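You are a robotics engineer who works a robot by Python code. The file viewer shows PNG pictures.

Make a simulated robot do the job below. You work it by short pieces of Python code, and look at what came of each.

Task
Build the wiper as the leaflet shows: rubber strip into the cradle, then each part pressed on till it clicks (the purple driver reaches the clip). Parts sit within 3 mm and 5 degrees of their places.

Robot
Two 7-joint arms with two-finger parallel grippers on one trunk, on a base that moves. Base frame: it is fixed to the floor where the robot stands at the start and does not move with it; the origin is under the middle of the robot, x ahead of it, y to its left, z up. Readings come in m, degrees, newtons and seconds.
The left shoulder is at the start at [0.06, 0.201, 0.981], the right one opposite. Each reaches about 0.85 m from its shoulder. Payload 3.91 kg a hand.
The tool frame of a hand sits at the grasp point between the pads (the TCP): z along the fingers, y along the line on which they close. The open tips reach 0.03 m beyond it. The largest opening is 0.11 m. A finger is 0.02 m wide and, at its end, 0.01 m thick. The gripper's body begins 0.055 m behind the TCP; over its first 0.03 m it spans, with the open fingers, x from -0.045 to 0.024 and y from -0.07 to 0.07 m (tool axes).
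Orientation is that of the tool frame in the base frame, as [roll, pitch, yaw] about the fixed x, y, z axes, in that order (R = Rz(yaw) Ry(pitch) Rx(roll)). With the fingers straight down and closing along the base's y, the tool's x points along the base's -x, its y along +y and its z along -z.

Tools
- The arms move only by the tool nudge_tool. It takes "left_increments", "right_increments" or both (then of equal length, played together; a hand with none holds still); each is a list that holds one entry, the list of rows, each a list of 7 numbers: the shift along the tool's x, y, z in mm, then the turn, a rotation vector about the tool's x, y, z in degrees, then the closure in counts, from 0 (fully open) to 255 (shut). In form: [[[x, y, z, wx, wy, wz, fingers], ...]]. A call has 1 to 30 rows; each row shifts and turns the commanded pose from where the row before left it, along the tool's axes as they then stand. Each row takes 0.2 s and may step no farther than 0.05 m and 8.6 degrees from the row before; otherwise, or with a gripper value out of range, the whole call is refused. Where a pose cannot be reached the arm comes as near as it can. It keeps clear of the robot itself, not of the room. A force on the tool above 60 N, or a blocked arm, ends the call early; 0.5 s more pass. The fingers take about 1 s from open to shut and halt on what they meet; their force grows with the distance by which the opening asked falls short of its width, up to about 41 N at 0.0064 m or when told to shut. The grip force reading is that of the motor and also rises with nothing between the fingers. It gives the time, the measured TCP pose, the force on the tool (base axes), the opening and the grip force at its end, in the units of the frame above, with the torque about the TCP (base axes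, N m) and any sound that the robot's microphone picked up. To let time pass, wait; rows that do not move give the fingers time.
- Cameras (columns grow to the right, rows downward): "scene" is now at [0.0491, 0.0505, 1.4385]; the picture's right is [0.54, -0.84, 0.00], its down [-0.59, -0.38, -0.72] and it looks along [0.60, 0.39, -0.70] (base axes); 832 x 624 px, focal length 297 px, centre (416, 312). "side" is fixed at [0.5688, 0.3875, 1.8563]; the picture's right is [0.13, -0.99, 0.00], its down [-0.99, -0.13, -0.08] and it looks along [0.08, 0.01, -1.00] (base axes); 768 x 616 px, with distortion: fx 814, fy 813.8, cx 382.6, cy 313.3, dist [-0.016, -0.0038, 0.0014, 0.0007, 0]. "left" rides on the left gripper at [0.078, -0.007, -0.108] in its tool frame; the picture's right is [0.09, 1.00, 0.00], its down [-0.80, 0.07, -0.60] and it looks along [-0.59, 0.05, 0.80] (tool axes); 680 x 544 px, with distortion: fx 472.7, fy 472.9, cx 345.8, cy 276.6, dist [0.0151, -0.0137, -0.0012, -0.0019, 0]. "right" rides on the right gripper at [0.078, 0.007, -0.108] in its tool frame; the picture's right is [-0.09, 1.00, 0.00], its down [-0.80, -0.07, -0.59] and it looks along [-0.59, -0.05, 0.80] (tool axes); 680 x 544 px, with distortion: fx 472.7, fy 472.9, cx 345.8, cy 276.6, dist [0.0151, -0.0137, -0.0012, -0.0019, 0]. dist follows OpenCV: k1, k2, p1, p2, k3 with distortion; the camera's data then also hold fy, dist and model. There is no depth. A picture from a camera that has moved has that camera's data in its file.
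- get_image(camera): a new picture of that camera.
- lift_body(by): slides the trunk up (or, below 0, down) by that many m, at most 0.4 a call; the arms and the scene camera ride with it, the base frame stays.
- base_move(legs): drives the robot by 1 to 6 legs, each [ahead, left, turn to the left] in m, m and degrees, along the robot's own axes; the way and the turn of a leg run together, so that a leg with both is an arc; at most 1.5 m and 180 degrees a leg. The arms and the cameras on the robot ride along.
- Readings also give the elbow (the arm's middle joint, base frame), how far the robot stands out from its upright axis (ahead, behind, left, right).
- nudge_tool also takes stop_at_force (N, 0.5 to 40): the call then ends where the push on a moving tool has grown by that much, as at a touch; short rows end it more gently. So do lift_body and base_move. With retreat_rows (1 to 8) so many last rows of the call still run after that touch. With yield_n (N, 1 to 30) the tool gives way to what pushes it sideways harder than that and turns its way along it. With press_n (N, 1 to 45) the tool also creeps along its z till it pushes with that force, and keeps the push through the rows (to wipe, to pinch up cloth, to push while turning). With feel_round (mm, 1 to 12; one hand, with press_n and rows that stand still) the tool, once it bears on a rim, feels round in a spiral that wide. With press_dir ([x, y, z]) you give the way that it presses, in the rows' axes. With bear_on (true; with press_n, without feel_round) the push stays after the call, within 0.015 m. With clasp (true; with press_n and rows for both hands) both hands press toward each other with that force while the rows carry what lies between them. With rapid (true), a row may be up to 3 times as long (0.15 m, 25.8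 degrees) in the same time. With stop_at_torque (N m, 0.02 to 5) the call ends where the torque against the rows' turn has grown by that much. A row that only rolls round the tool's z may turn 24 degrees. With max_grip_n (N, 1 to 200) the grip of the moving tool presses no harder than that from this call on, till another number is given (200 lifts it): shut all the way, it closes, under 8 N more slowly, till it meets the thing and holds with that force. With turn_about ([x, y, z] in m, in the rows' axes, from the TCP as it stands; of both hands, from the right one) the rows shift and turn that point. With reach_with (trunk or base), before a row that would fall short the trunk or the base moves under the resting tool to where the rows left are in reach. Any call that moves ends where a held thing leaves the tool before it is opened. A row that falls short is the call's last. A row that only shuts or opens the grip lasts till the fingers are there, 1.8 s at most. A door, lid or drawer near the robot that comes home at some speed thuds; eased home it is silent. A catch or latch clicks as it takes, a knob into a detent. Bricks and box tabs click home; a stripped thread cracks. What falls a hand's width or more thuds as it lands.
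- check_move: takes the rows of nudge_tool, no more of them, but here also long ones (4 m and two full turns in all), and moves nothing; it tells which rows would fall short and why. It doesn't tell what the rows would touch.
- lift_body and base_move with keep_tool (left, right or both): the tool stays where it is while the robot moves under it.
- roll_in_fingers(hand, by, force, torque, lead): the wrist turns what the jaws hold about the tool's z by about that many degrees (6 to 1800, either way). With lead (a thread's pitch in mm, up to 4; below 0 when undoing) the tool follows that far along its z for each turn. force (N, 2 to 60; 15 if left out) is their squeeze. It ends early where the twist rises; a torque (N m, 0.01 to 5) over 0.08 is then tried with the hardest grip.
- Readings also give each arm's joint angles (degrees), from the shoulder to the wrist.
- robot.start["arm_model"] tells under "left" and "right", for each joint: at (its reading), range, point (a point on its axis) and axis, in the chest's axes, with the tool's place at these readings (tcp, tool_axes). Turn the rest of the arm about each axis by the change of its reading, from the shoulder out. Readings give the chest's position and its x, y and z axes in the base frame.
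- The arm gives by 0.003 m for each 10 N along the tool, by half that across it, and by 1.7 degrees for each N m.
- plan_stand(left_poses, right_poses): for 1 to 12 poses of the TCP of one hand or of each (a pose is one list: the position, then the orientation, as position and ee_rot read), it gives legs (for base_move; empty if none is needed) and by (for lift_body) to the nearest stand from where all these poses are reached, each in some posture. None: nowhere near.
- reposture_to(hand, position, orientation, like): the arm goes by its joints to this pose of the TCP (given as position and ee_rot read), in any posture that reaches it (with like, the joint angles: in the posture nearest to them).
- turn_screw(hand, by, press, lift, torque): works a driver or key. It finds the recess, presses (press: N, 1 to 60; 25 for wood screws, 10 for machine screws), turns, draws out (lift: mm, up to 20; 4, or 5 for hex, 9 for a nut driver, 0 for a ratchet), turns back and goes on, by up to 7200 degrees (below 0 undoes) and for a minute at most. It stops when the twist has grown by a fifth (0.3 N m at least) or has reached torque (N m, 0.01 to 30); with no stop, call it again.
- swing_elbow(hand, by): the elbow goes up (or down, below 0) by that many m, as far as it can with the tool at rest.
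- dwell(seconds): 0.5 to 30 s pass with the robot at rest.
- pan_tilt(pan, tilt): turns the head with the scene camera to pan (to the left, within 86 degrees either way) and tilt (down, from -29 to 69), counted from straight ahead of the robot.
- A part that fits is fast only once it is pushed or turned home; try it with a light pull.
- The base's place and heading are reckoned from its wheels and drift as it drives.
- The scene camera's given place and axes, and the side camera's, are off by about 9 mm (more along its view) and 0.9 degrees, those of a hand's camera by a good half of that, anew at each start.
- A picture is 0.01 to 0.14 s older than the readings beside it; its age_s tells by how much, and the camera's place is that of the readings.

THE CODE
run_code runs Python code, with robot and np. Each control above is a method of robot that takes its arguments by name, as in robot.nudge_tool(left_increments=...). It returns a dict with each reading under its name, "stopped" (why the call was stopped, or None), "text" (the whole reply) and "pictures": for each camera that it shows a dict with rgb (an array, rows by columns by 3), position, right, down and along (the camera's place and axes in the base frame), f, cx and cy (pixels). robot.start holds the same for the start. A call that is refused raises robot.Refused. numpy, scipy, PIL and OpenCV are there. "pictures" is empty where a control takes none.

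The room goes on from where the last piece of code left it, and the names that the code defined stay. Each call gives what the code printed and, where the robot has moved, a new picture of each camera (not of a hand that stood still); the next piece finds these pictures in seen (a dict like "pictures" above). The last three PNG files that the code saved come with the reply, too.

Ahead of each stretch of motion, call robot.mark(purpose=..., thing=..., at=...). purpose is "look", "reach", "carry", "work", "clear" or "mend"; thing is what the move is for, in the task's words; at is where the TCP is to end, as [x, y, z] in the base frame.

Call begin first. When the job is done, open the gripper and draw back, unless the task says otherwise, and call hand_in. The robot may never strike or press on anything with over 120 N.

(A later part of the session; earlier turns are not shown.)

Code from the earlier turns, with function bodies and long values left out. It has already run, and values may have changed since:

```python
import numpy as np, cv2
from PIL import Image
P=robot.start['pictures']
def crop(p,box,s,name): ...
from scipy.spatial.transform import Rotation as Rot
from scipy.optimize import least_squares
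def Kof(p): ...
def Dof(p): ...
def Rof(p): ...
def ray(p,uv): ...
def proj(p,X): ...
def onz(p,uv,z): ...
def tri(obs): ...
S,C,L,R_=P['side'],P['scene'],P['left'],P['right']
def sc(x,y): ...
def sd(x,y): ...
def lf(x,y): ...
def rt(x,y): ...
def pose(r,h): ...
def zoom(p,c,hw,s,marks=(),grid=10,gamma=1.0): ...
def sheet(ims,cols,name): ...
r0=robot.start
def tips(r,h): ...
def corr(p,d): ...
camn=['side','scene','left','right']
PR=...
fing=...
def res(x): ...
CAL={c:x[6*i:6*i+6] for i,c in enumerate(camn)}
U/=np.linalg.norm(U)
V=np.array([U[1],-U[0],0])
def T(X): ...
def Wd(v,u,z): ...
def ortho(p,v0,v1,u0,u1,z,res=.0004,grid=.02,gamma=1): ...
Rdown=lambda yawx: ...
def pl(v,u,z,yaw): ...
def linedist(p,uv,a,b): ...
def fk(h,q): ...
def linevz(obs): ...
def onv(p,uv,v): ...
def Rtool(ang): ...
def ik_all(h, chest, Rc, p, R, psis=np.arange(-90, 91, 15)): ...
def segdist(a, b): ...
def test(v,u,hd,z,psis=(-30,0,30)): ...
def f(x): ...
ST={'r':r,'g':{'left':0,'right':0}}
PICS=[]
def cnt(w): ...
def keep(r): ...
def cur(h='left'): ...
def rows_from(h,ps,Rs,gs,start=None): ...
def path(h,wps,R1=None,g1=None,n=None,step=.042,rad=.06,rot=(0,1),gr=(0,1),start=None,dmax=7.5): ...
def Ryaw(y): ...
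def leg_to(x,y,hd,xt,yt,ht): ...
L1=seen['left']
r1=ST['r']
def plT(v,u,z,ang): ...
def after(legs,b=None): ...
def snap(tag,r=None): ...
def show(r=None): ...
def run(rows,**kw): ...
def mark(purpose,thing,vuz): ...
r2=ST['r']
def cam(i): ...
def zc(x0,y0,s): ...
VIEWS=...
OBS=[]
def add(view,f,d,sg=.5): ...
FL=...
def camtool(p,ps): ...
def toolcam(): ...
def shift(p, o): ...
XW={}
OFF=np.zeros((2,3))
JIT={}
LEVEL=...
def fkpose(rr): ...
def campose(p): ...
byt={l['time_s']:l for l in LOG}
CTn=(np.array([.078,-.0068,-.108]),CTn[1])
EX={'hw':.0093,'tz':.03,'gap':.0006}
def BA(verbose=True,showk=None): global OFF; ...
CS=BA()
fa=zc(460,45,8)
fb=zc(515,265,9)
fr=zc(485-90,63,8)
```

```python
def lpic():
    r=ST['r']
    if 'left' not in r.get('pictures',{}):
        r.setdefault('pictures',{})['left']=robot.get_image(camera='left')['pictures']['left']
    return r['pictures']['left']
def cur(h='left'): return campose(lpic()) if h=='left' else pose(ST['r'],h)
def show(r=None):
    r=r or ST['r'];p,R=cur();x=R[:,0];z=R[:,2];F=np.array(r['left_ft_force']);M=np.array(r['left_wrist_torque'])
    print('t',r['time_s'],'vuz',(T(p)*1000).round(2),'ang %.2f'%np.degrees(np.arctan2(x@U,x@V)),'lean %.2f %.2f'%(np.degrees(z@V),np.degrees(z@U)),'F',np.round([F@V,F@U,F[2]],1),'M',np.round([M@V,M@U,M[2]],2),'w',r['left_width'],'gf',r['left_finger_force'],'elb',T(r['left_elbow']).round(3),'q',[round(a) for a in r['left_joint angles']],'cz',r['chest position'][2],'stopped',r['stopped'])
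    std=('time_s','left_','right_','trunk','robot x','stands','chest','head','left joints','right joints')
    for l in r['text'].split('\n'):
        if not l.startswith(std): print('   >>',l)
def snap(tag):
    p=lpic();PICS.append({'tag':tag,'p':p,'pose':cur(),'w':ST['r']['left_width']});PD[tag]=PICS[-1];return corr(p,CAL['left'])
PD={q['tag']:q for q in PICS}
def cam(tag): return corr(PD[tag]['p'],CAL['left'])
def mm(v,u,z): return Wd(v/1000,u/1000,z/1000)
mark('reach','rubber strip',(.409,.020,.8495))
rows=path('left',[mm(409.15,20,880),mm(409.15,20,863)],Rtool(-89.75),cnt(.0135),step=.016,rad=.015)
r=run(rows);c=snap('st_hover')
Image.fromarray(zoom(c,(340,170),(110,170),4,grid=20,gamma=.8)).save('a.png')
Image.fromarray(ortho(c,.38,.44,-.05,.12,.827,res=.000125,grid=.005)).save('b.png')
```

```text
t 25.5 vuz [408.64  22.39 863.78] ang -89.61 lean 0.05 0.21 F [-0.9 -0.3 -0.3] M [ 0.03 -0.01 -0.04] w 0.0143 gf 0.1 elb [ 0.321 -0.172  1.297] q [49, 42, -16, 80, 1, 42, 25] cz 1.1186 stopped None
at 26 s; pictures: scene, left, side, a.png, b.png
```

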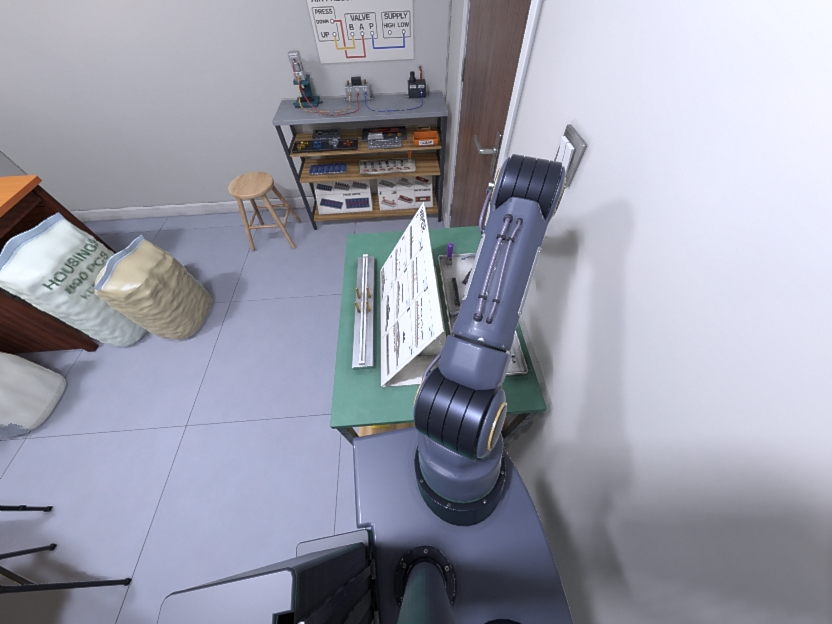

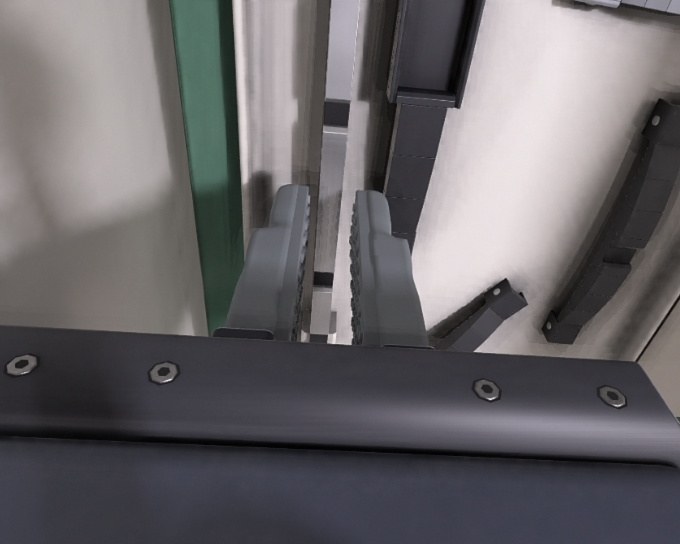

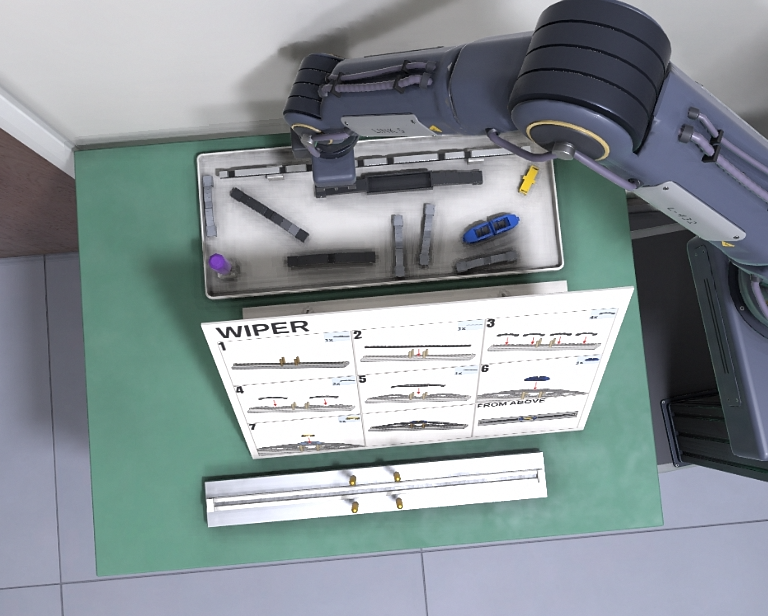

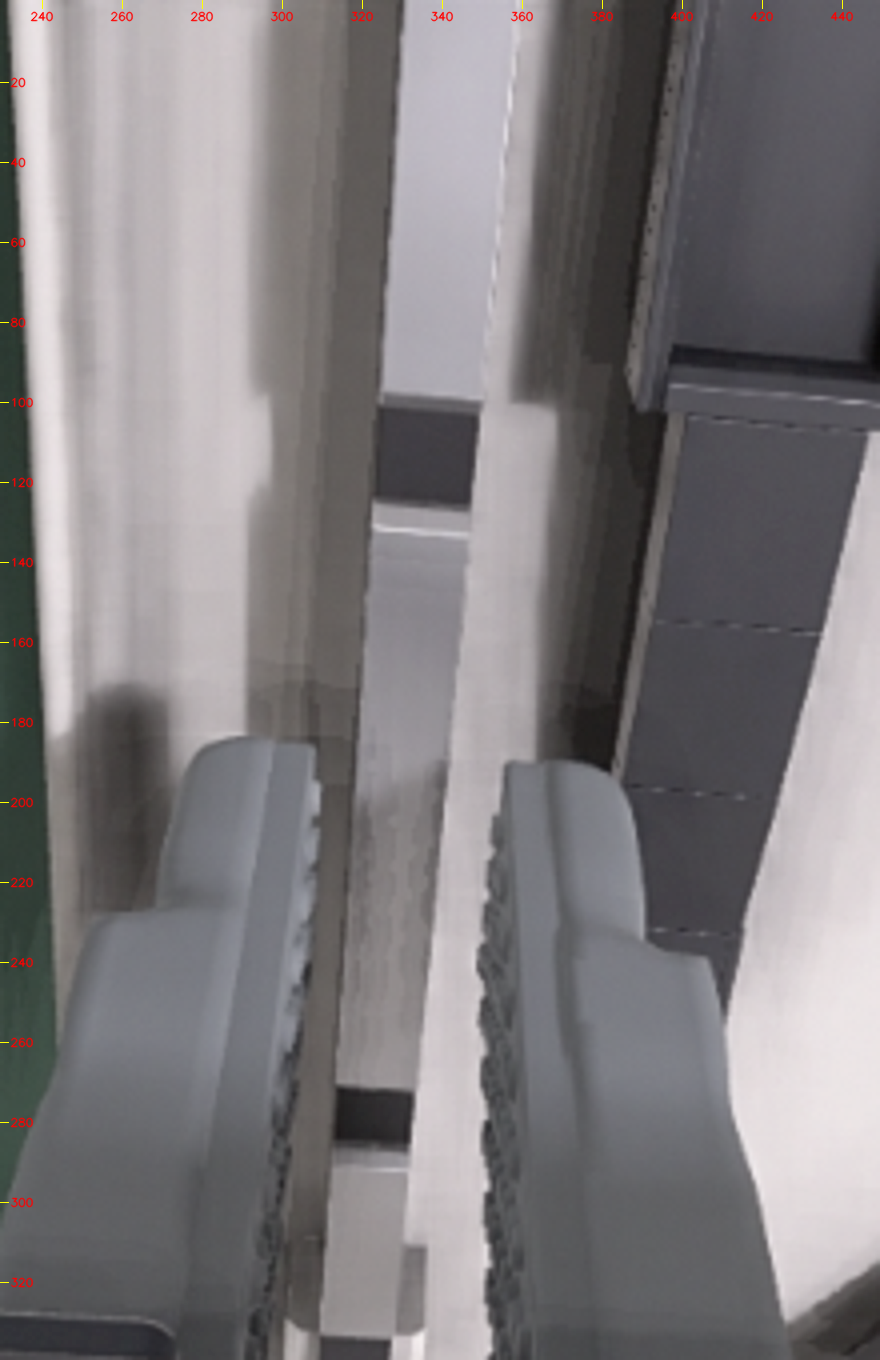

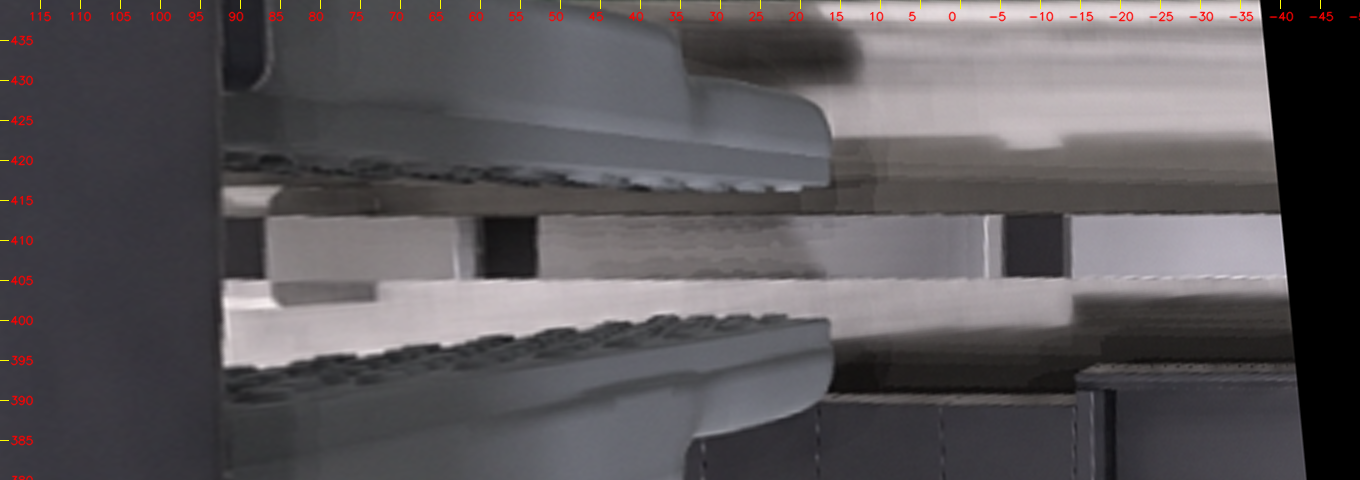

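```python
p=robot.get_image(camera='left')['pictures']['left'];print(T(campose(p)[0])*1000,T(cur()[0])*1000,T(campose(seen['left'])[0])*1000,T(ST['r']['left_position'])*1000,p['age_s'],PD['st_hover']['p']['age_s'])
print(T(fkpose(ST['r'])[0])*1000)
c2=corr(p,CAL['left'])
sheet([ortho(c2,.39,.43,-.05,.10,.827,res=.000125,grid=.005),ortho(cam('in2'),.39,.43,-.05,.10,.827,res=.000125,grid=.005),ortho(cam('in1'),.39,.43,-.05,.10,.827,res=.000125,grid=.005),ortho(cam('stand'),.39,.43,-.05,.10,.827,res=.000125,grid=.005)],1,'a.png')
```

```text
[408.6418  22.3861 863.7807] [408.6418  22.3861 863.7807] [408.6418  22.3861 863.7807] [408.4645  21.7936 861.3   ] 0.035 0.035
[406.8353  21.6693 863.7397]
at 26 s; pictures: a.png
```

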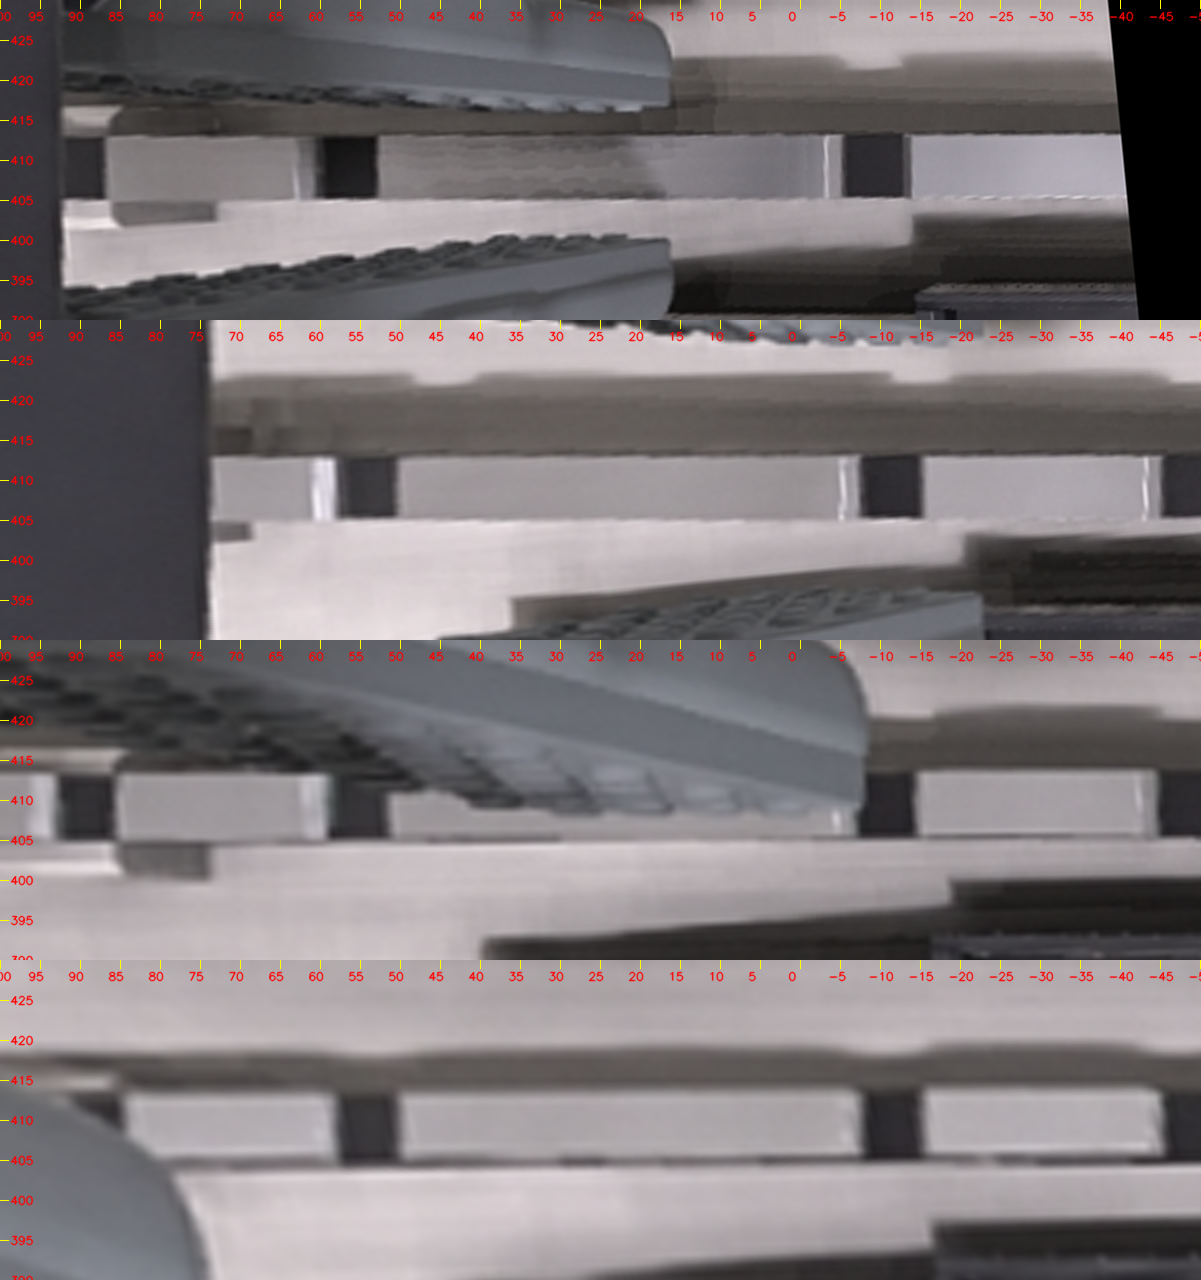

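```python
def estpose(r,p):
    a=pose(r,'left');b=campose(p);return (a[0]+b[0])/2,Rot.from_matrix([a[1],b[1]]).mean().as_matrix()
def withpose(p,ps):
    q=dict(p);q['position']=ps[0]+ps[1]@CTn[0];q['right'],q['down'],q['along']=(ps[1]@CTn[1]).T;return q
def cur(h='left'): return estpose(ST['r'],lpic()) if h=='left' else pose(ST['r'],h)
def snap(tag):
    ps=cur();p=withpose(lpic(),ps);PICS.append({'tag':tag,'p':p,'pose':ps,'w':ST['r']['left_width']});PD[tag]=PICS[-1];return corr(p,CAL['left'])
for tag,rr in[('stand',r2),('in1',byt[21.8]),('in2',byt[23.7]),('st_hover',ST['r'])]:
    ps=estpose(rr,PD[tag]['p']);PD[tag]['pose']=ps;PD[tag]['p']=withpose(PD[tag]['p'],ps);VIEWS[tag]=('left',PD[tag]['p'],2)
VIEWS['L0']=('left',withpose(L,estpose(r0,L)),0);VIEWS['L1']=('left',withpose(L1,estpose(r1,L1)),1)
add('st_hover',zc(230,0,4),{'n5L':(381,394),'n5R':(483,400),'n6R':(413,1090),'n7R':(391,1339)})
def rel(dv,du,dz,n=2,g=None,R1=None):
    p,R=cur();return path('left',[p+(dv*V+du*U+np.array([0,0,dz]))/1000],R1,g,n=n)
def still(g,n=1): return [[0,0,0,0,0,0,g]]*n
r=run(rel(.5,-1,-13,n=3),stop_at_force=6)
if not r['stopped']:
    r=run(still(255));c=snap('st_grip')
    Image.fromarray(zoom(c,(340,170),(110,170),4,grid=20,gamma=.8)).save('a.png')
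```

```text
t 26.5 vuz [408.8   20.64 849.24] ang -89.63 lean 0.02 0.20 F [ 0.8 -0.3  0.8] M [-0.02 -0.01 -0.01] w 0.0143 gf 0.1 elb [ 0.323 -0.166  1.292] q [49, 43, -16, 79, 1, 41, 25] cz 1.1186 stopped None
t 27.1 vuz [409.82  20.02 849.28] ang -89.64 lean 0.55 0.23 F [-0.7 -0.1  1.6] M [-0.22 -0.    0.02] w 0.0071 gf 41.1 elb [ 0.323 -0.167  1.294] q [50, 43, -16, 80, 1, 41, 24] cz 1.1186 stopped None
at 27 s; pictures: scene, left, side, a.png
```

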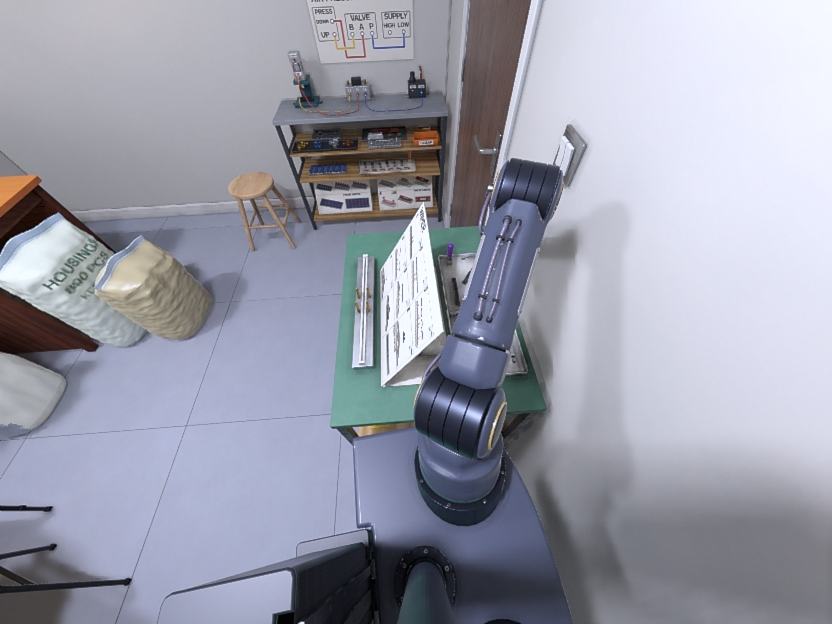

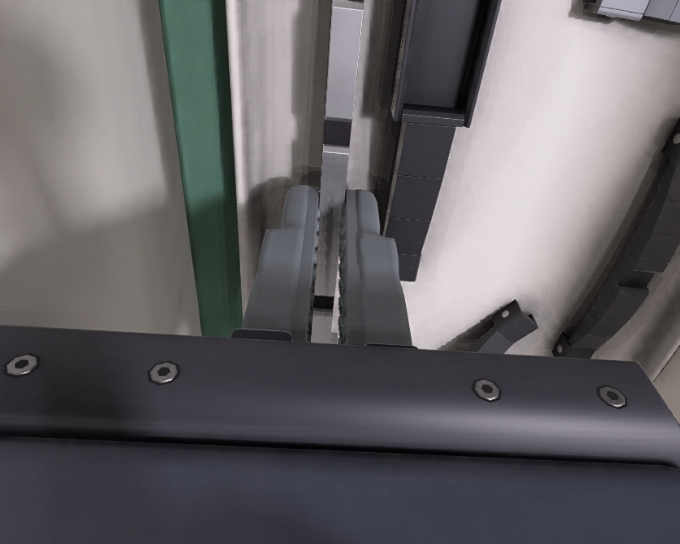

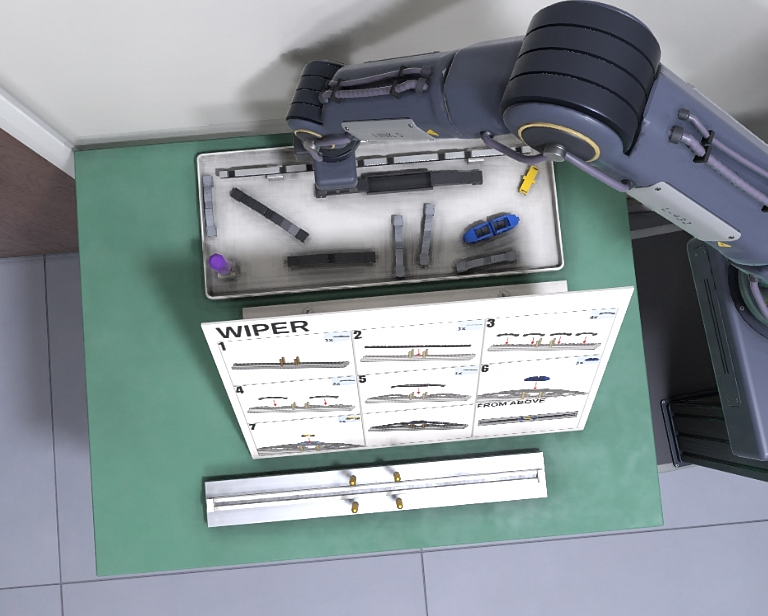

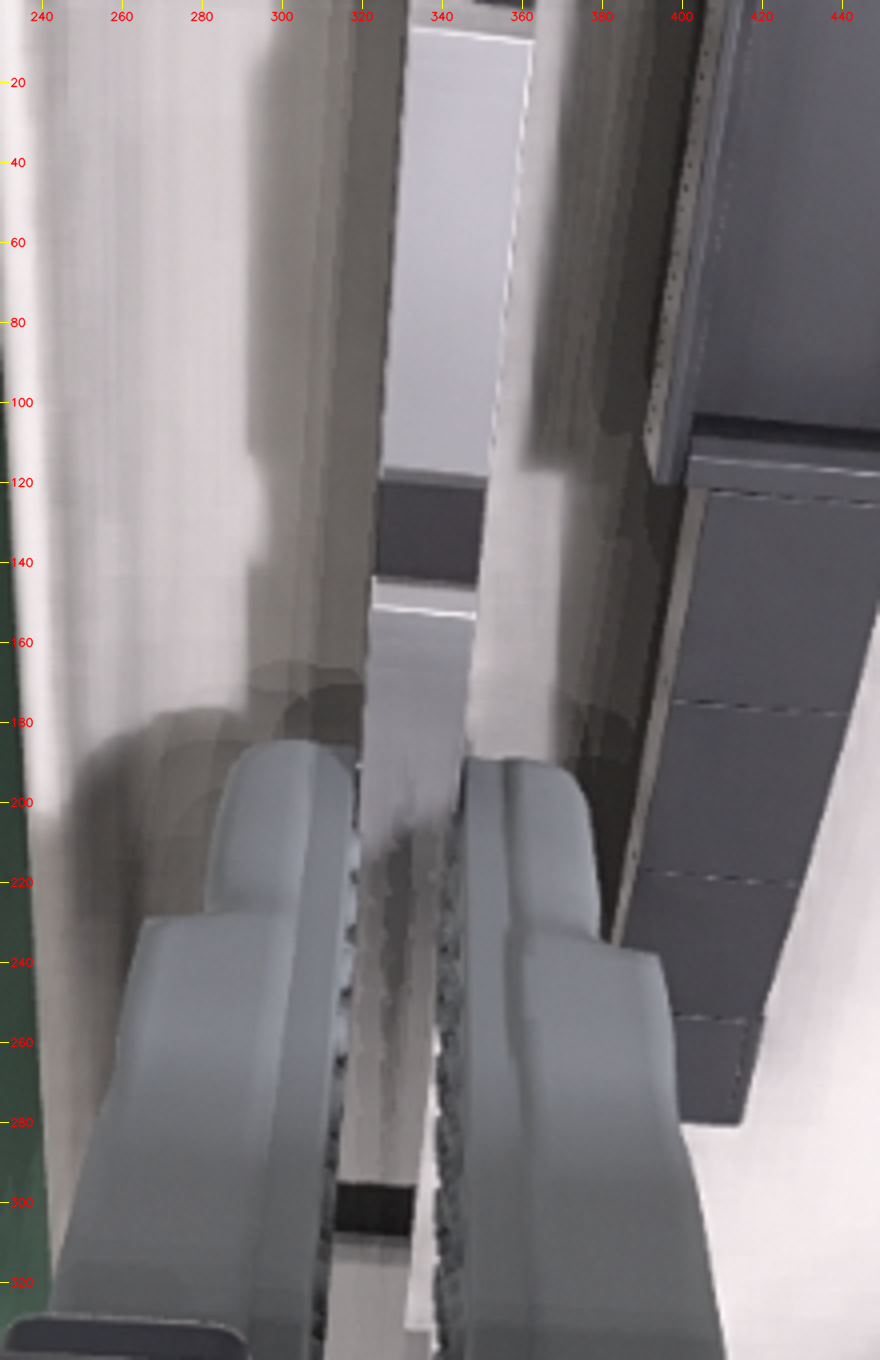

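```python
mark('carry','rubber strip',(-.003,.053,.865))
r=run(rel(-.5,0,40,n=4));c=snap('st_lift')
Image.fromarray(zoom(c,(340,170),(110,170),4,grid=20,gamma=.8)).save('a.png')
Image.fromarray(zoom(ST['r']['pictures']['side'] if 'side' in ST['r']['pictures'] else robot.get_image(camera='side')['pictures']['side'],(380,160),(180,50),5,grid=20,gamma=.8)).save('b.png')
```

```text
t 28.3 vuz [408.8   20.34 889.51] ang -89.66 lean 0.44 0.21 F [-0.4 -0.3 -0.3] M [ 0.03 -0.02  0.  ] w 0.007 gf 40.8 elb [ 0.315 -0.183  1.316] q [48, 38, -16, 80, 1, 45, 25] cz 1.1186 stopped None
at 28 s; pictures: scene, left, side, a.png, b.png
```

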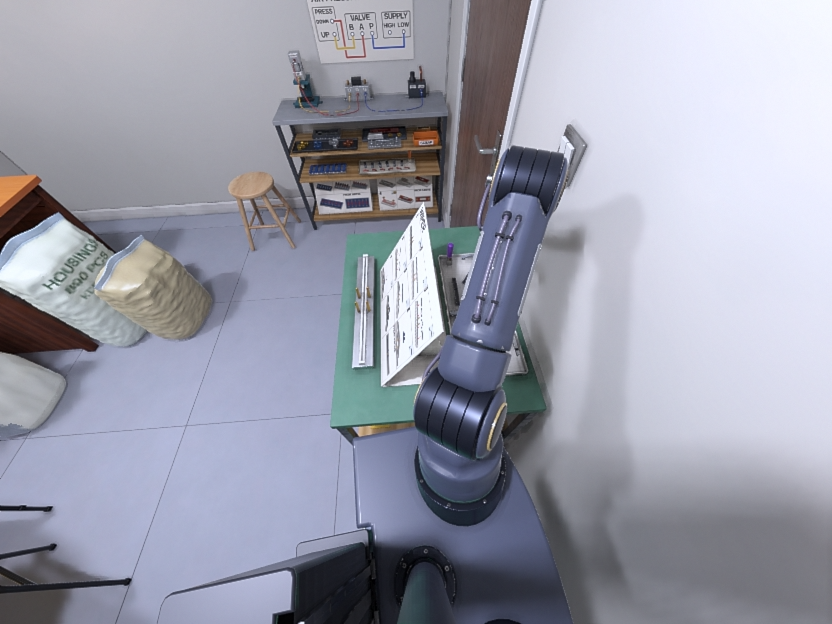

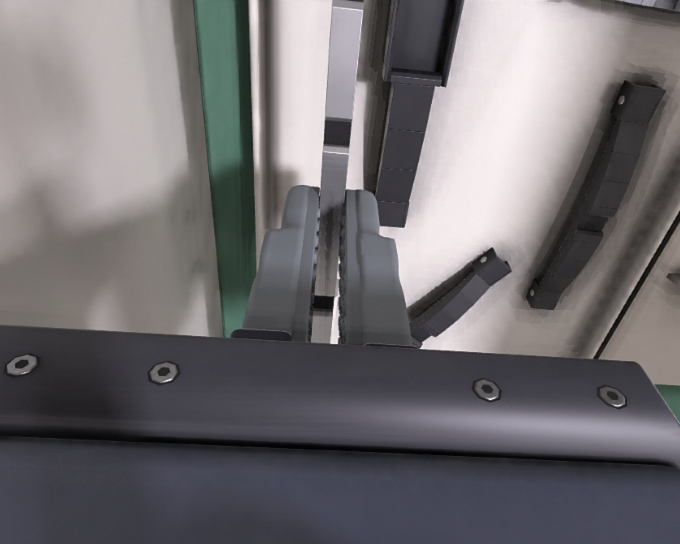

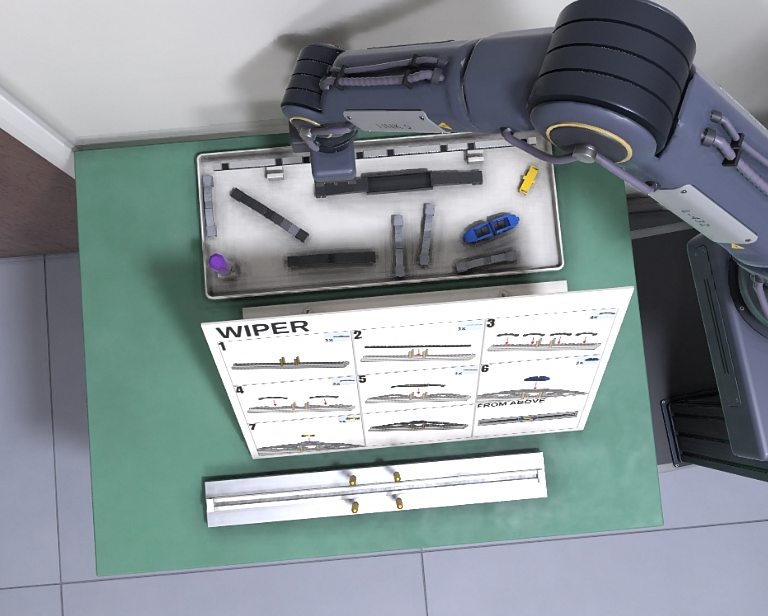

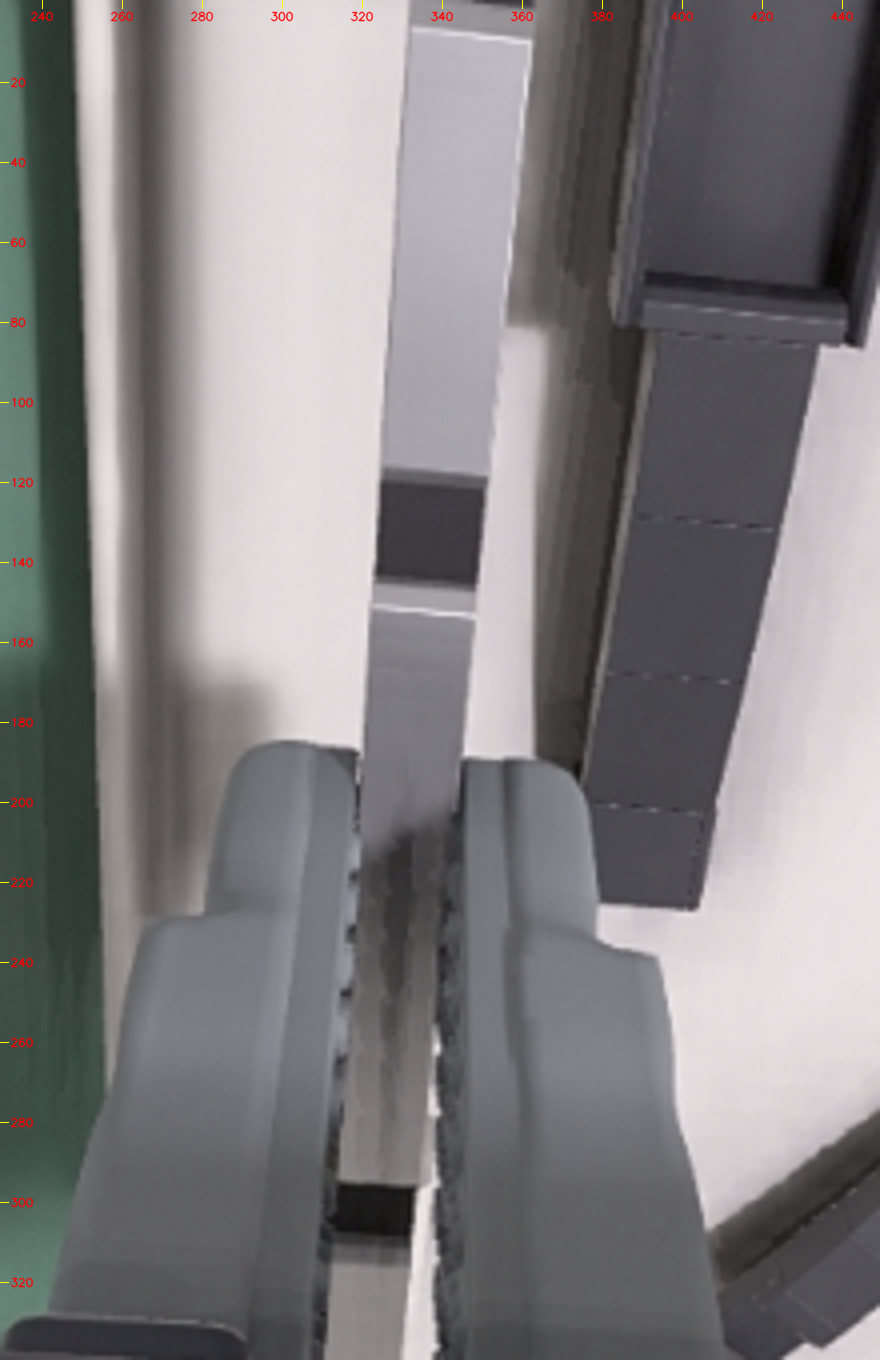

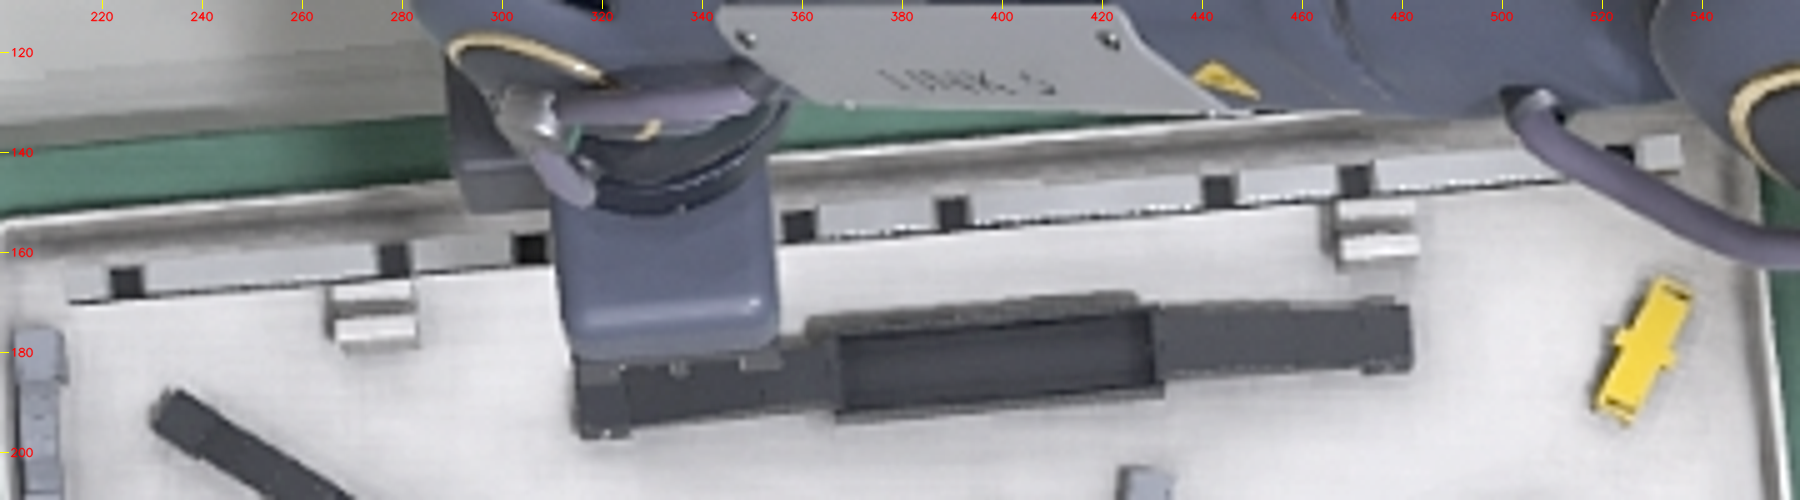

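```python
def Rt(ang,lv=0,lu=0):
    z=np.array([0,0,-1.])+np.radians(lv)*V+np.radians(lu)*U;z/=np.linalg.norm(z)
    x=Rtool(ang)[:,0];x=x-z*(x@z);x/=np.linalg.norm(x);return np.c_[x,np.cross(z,x),z]
def leafclear(rows,h='left',below=.046):
    p,R=cur(h);m=9
    for w in rows:
        p=p+R@np.array(w[:3])/1000;R=R@Rot.from_rotvec(w[3:6],degrees=True).as_matrix()
        for q in([0,0,below],[0,.06,-.055],[0,-.06,-.055],[.095,0,-.1],[-.05,0,-.06],[0,.06,-.1],[0,-.06,-.1]):
            a=T(p+R@q);m=min(m,segdist(a,a))
    return round(float(m),3)
rows=path('left',[mm(335,25,1158),mm(105,45,1158),mm(18,53,965)],Rt(-89.63,0,.2),rad=.09,step=.042)
print(len(rows),leafclear(rows),robot.check_move(left_increments=[rows])['text'])
r=run(rows);c=snap('st_c1')
Image.fromarray(zoom(c,(380,170),(150,170),4,grid=20,gamma=1)).save('a.png')
```

```text
19 0.048 every row is in reach
t 33.2 vuz [ 18.02  54.   965.88] ang -89.68 lean -0.20 0.31 F [-0.2  0.8 -0.1] M [0.05 0.03 0.02] w 0.007 gf 41.0 elb [ 0.173 -0.168  1.33 ] q [90, 31, -27, 74, 24, 59, -35] cz 1.1172 stopped None
at 33 s; pictures: scene, left, side, a.png
```

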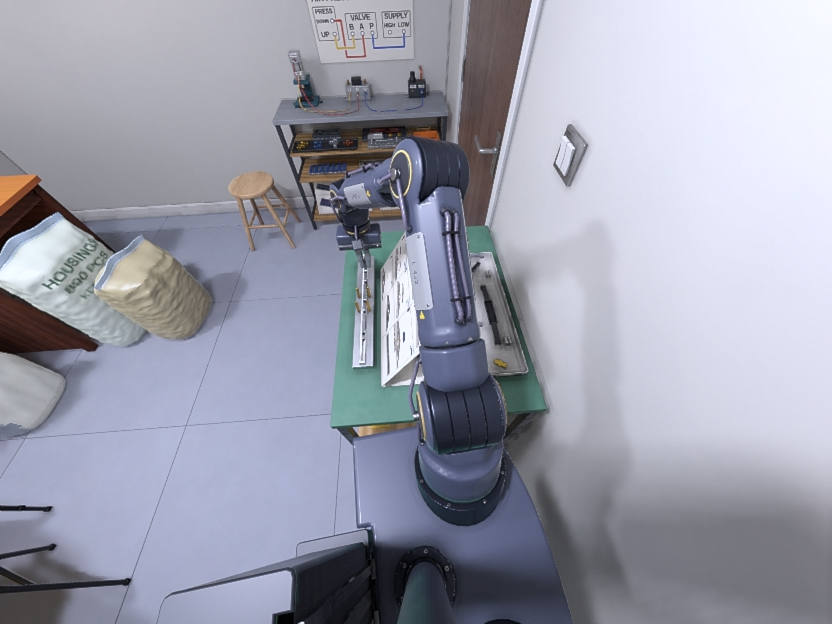

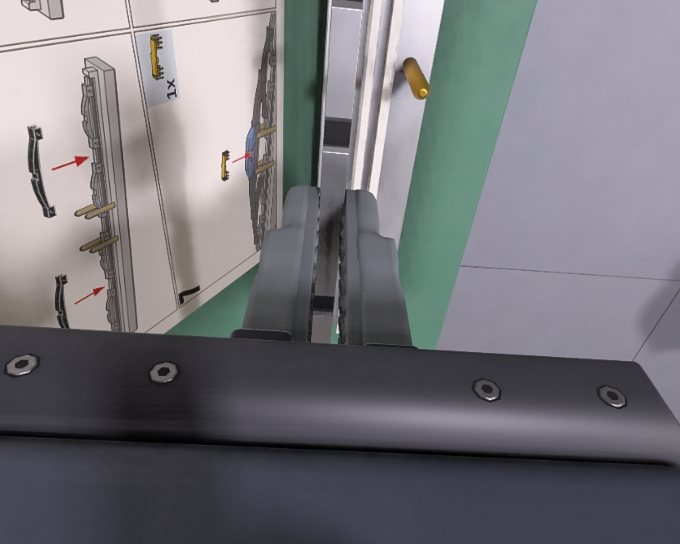

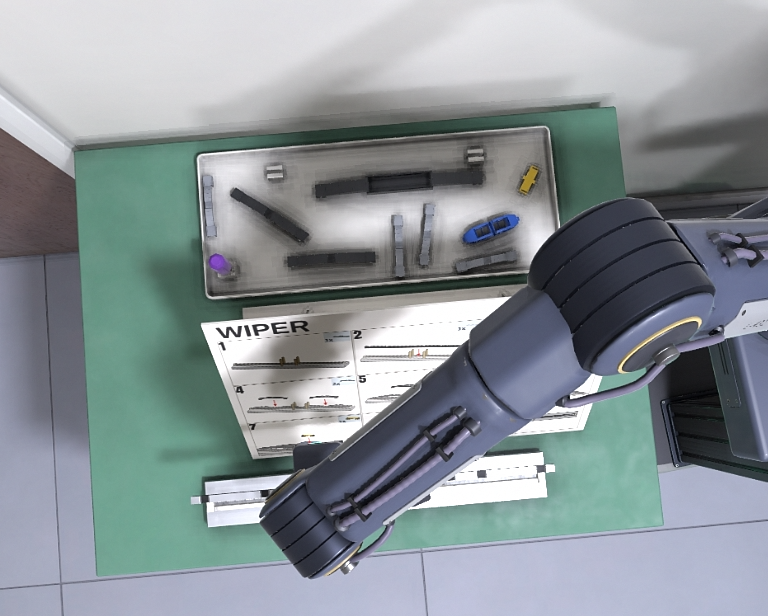

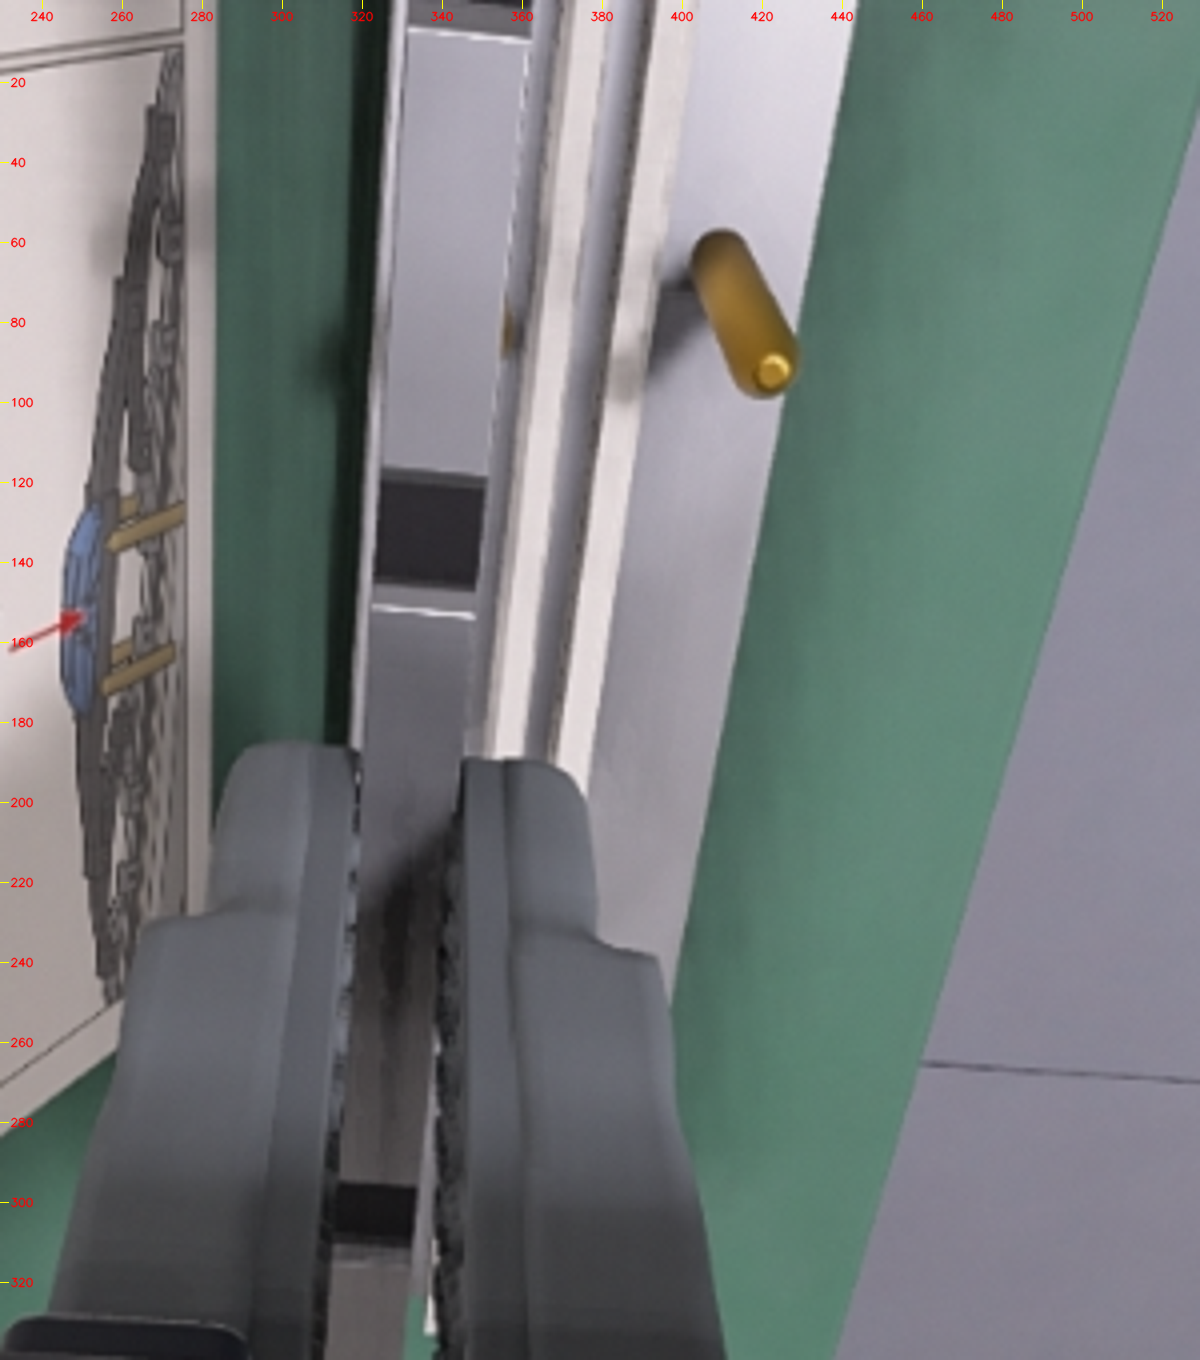

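```python
def sidepic():
    return robot.get_image(camera='side')['pictures']['side']
def sidecam(p=None):
    return shift(corr(p or sidepic(),CAL['side']),OFF[0])
VIEWS['st_c1']=('left',PD['st_c1']['p'],2);add('st_c1',zc(230,0,4),{'pin NL':(770,371)})
rows=path('left',[mm(-2.7,53,925),mm(-2.7,53,886)],Rt(-89.63,0,.2),rad=.03,step=.022)
r=run(rows);c=snap('st_c2');sc_=sidecam()
Image.fromarray(zoom(c,(340,170),(110,170),4,grid=20,gamma=1)).save('a.png')
sheet([zoom(sc_,(222,503),(35,30),10,gamma=1.5),zoom(sc_,(530,474),(35,30),10,gamma=1.5)],2,'b.png')
```

```text
t 34.9 vuz [ -1.22  53.2  887.35] ang -89.66 lean -0.11 0.16 F [-0.4 -0.1 -0.8] M [ 0.01  0.02 -0.02] w 0.007 gf 41.2 elb [ 0.155 -0.138  1.284] q [94, 41, -24, 73, 28, 52, -39] cz 1.1172 stopped None
at 35 s; pictures: scene, left, side, a.png, b.png
```

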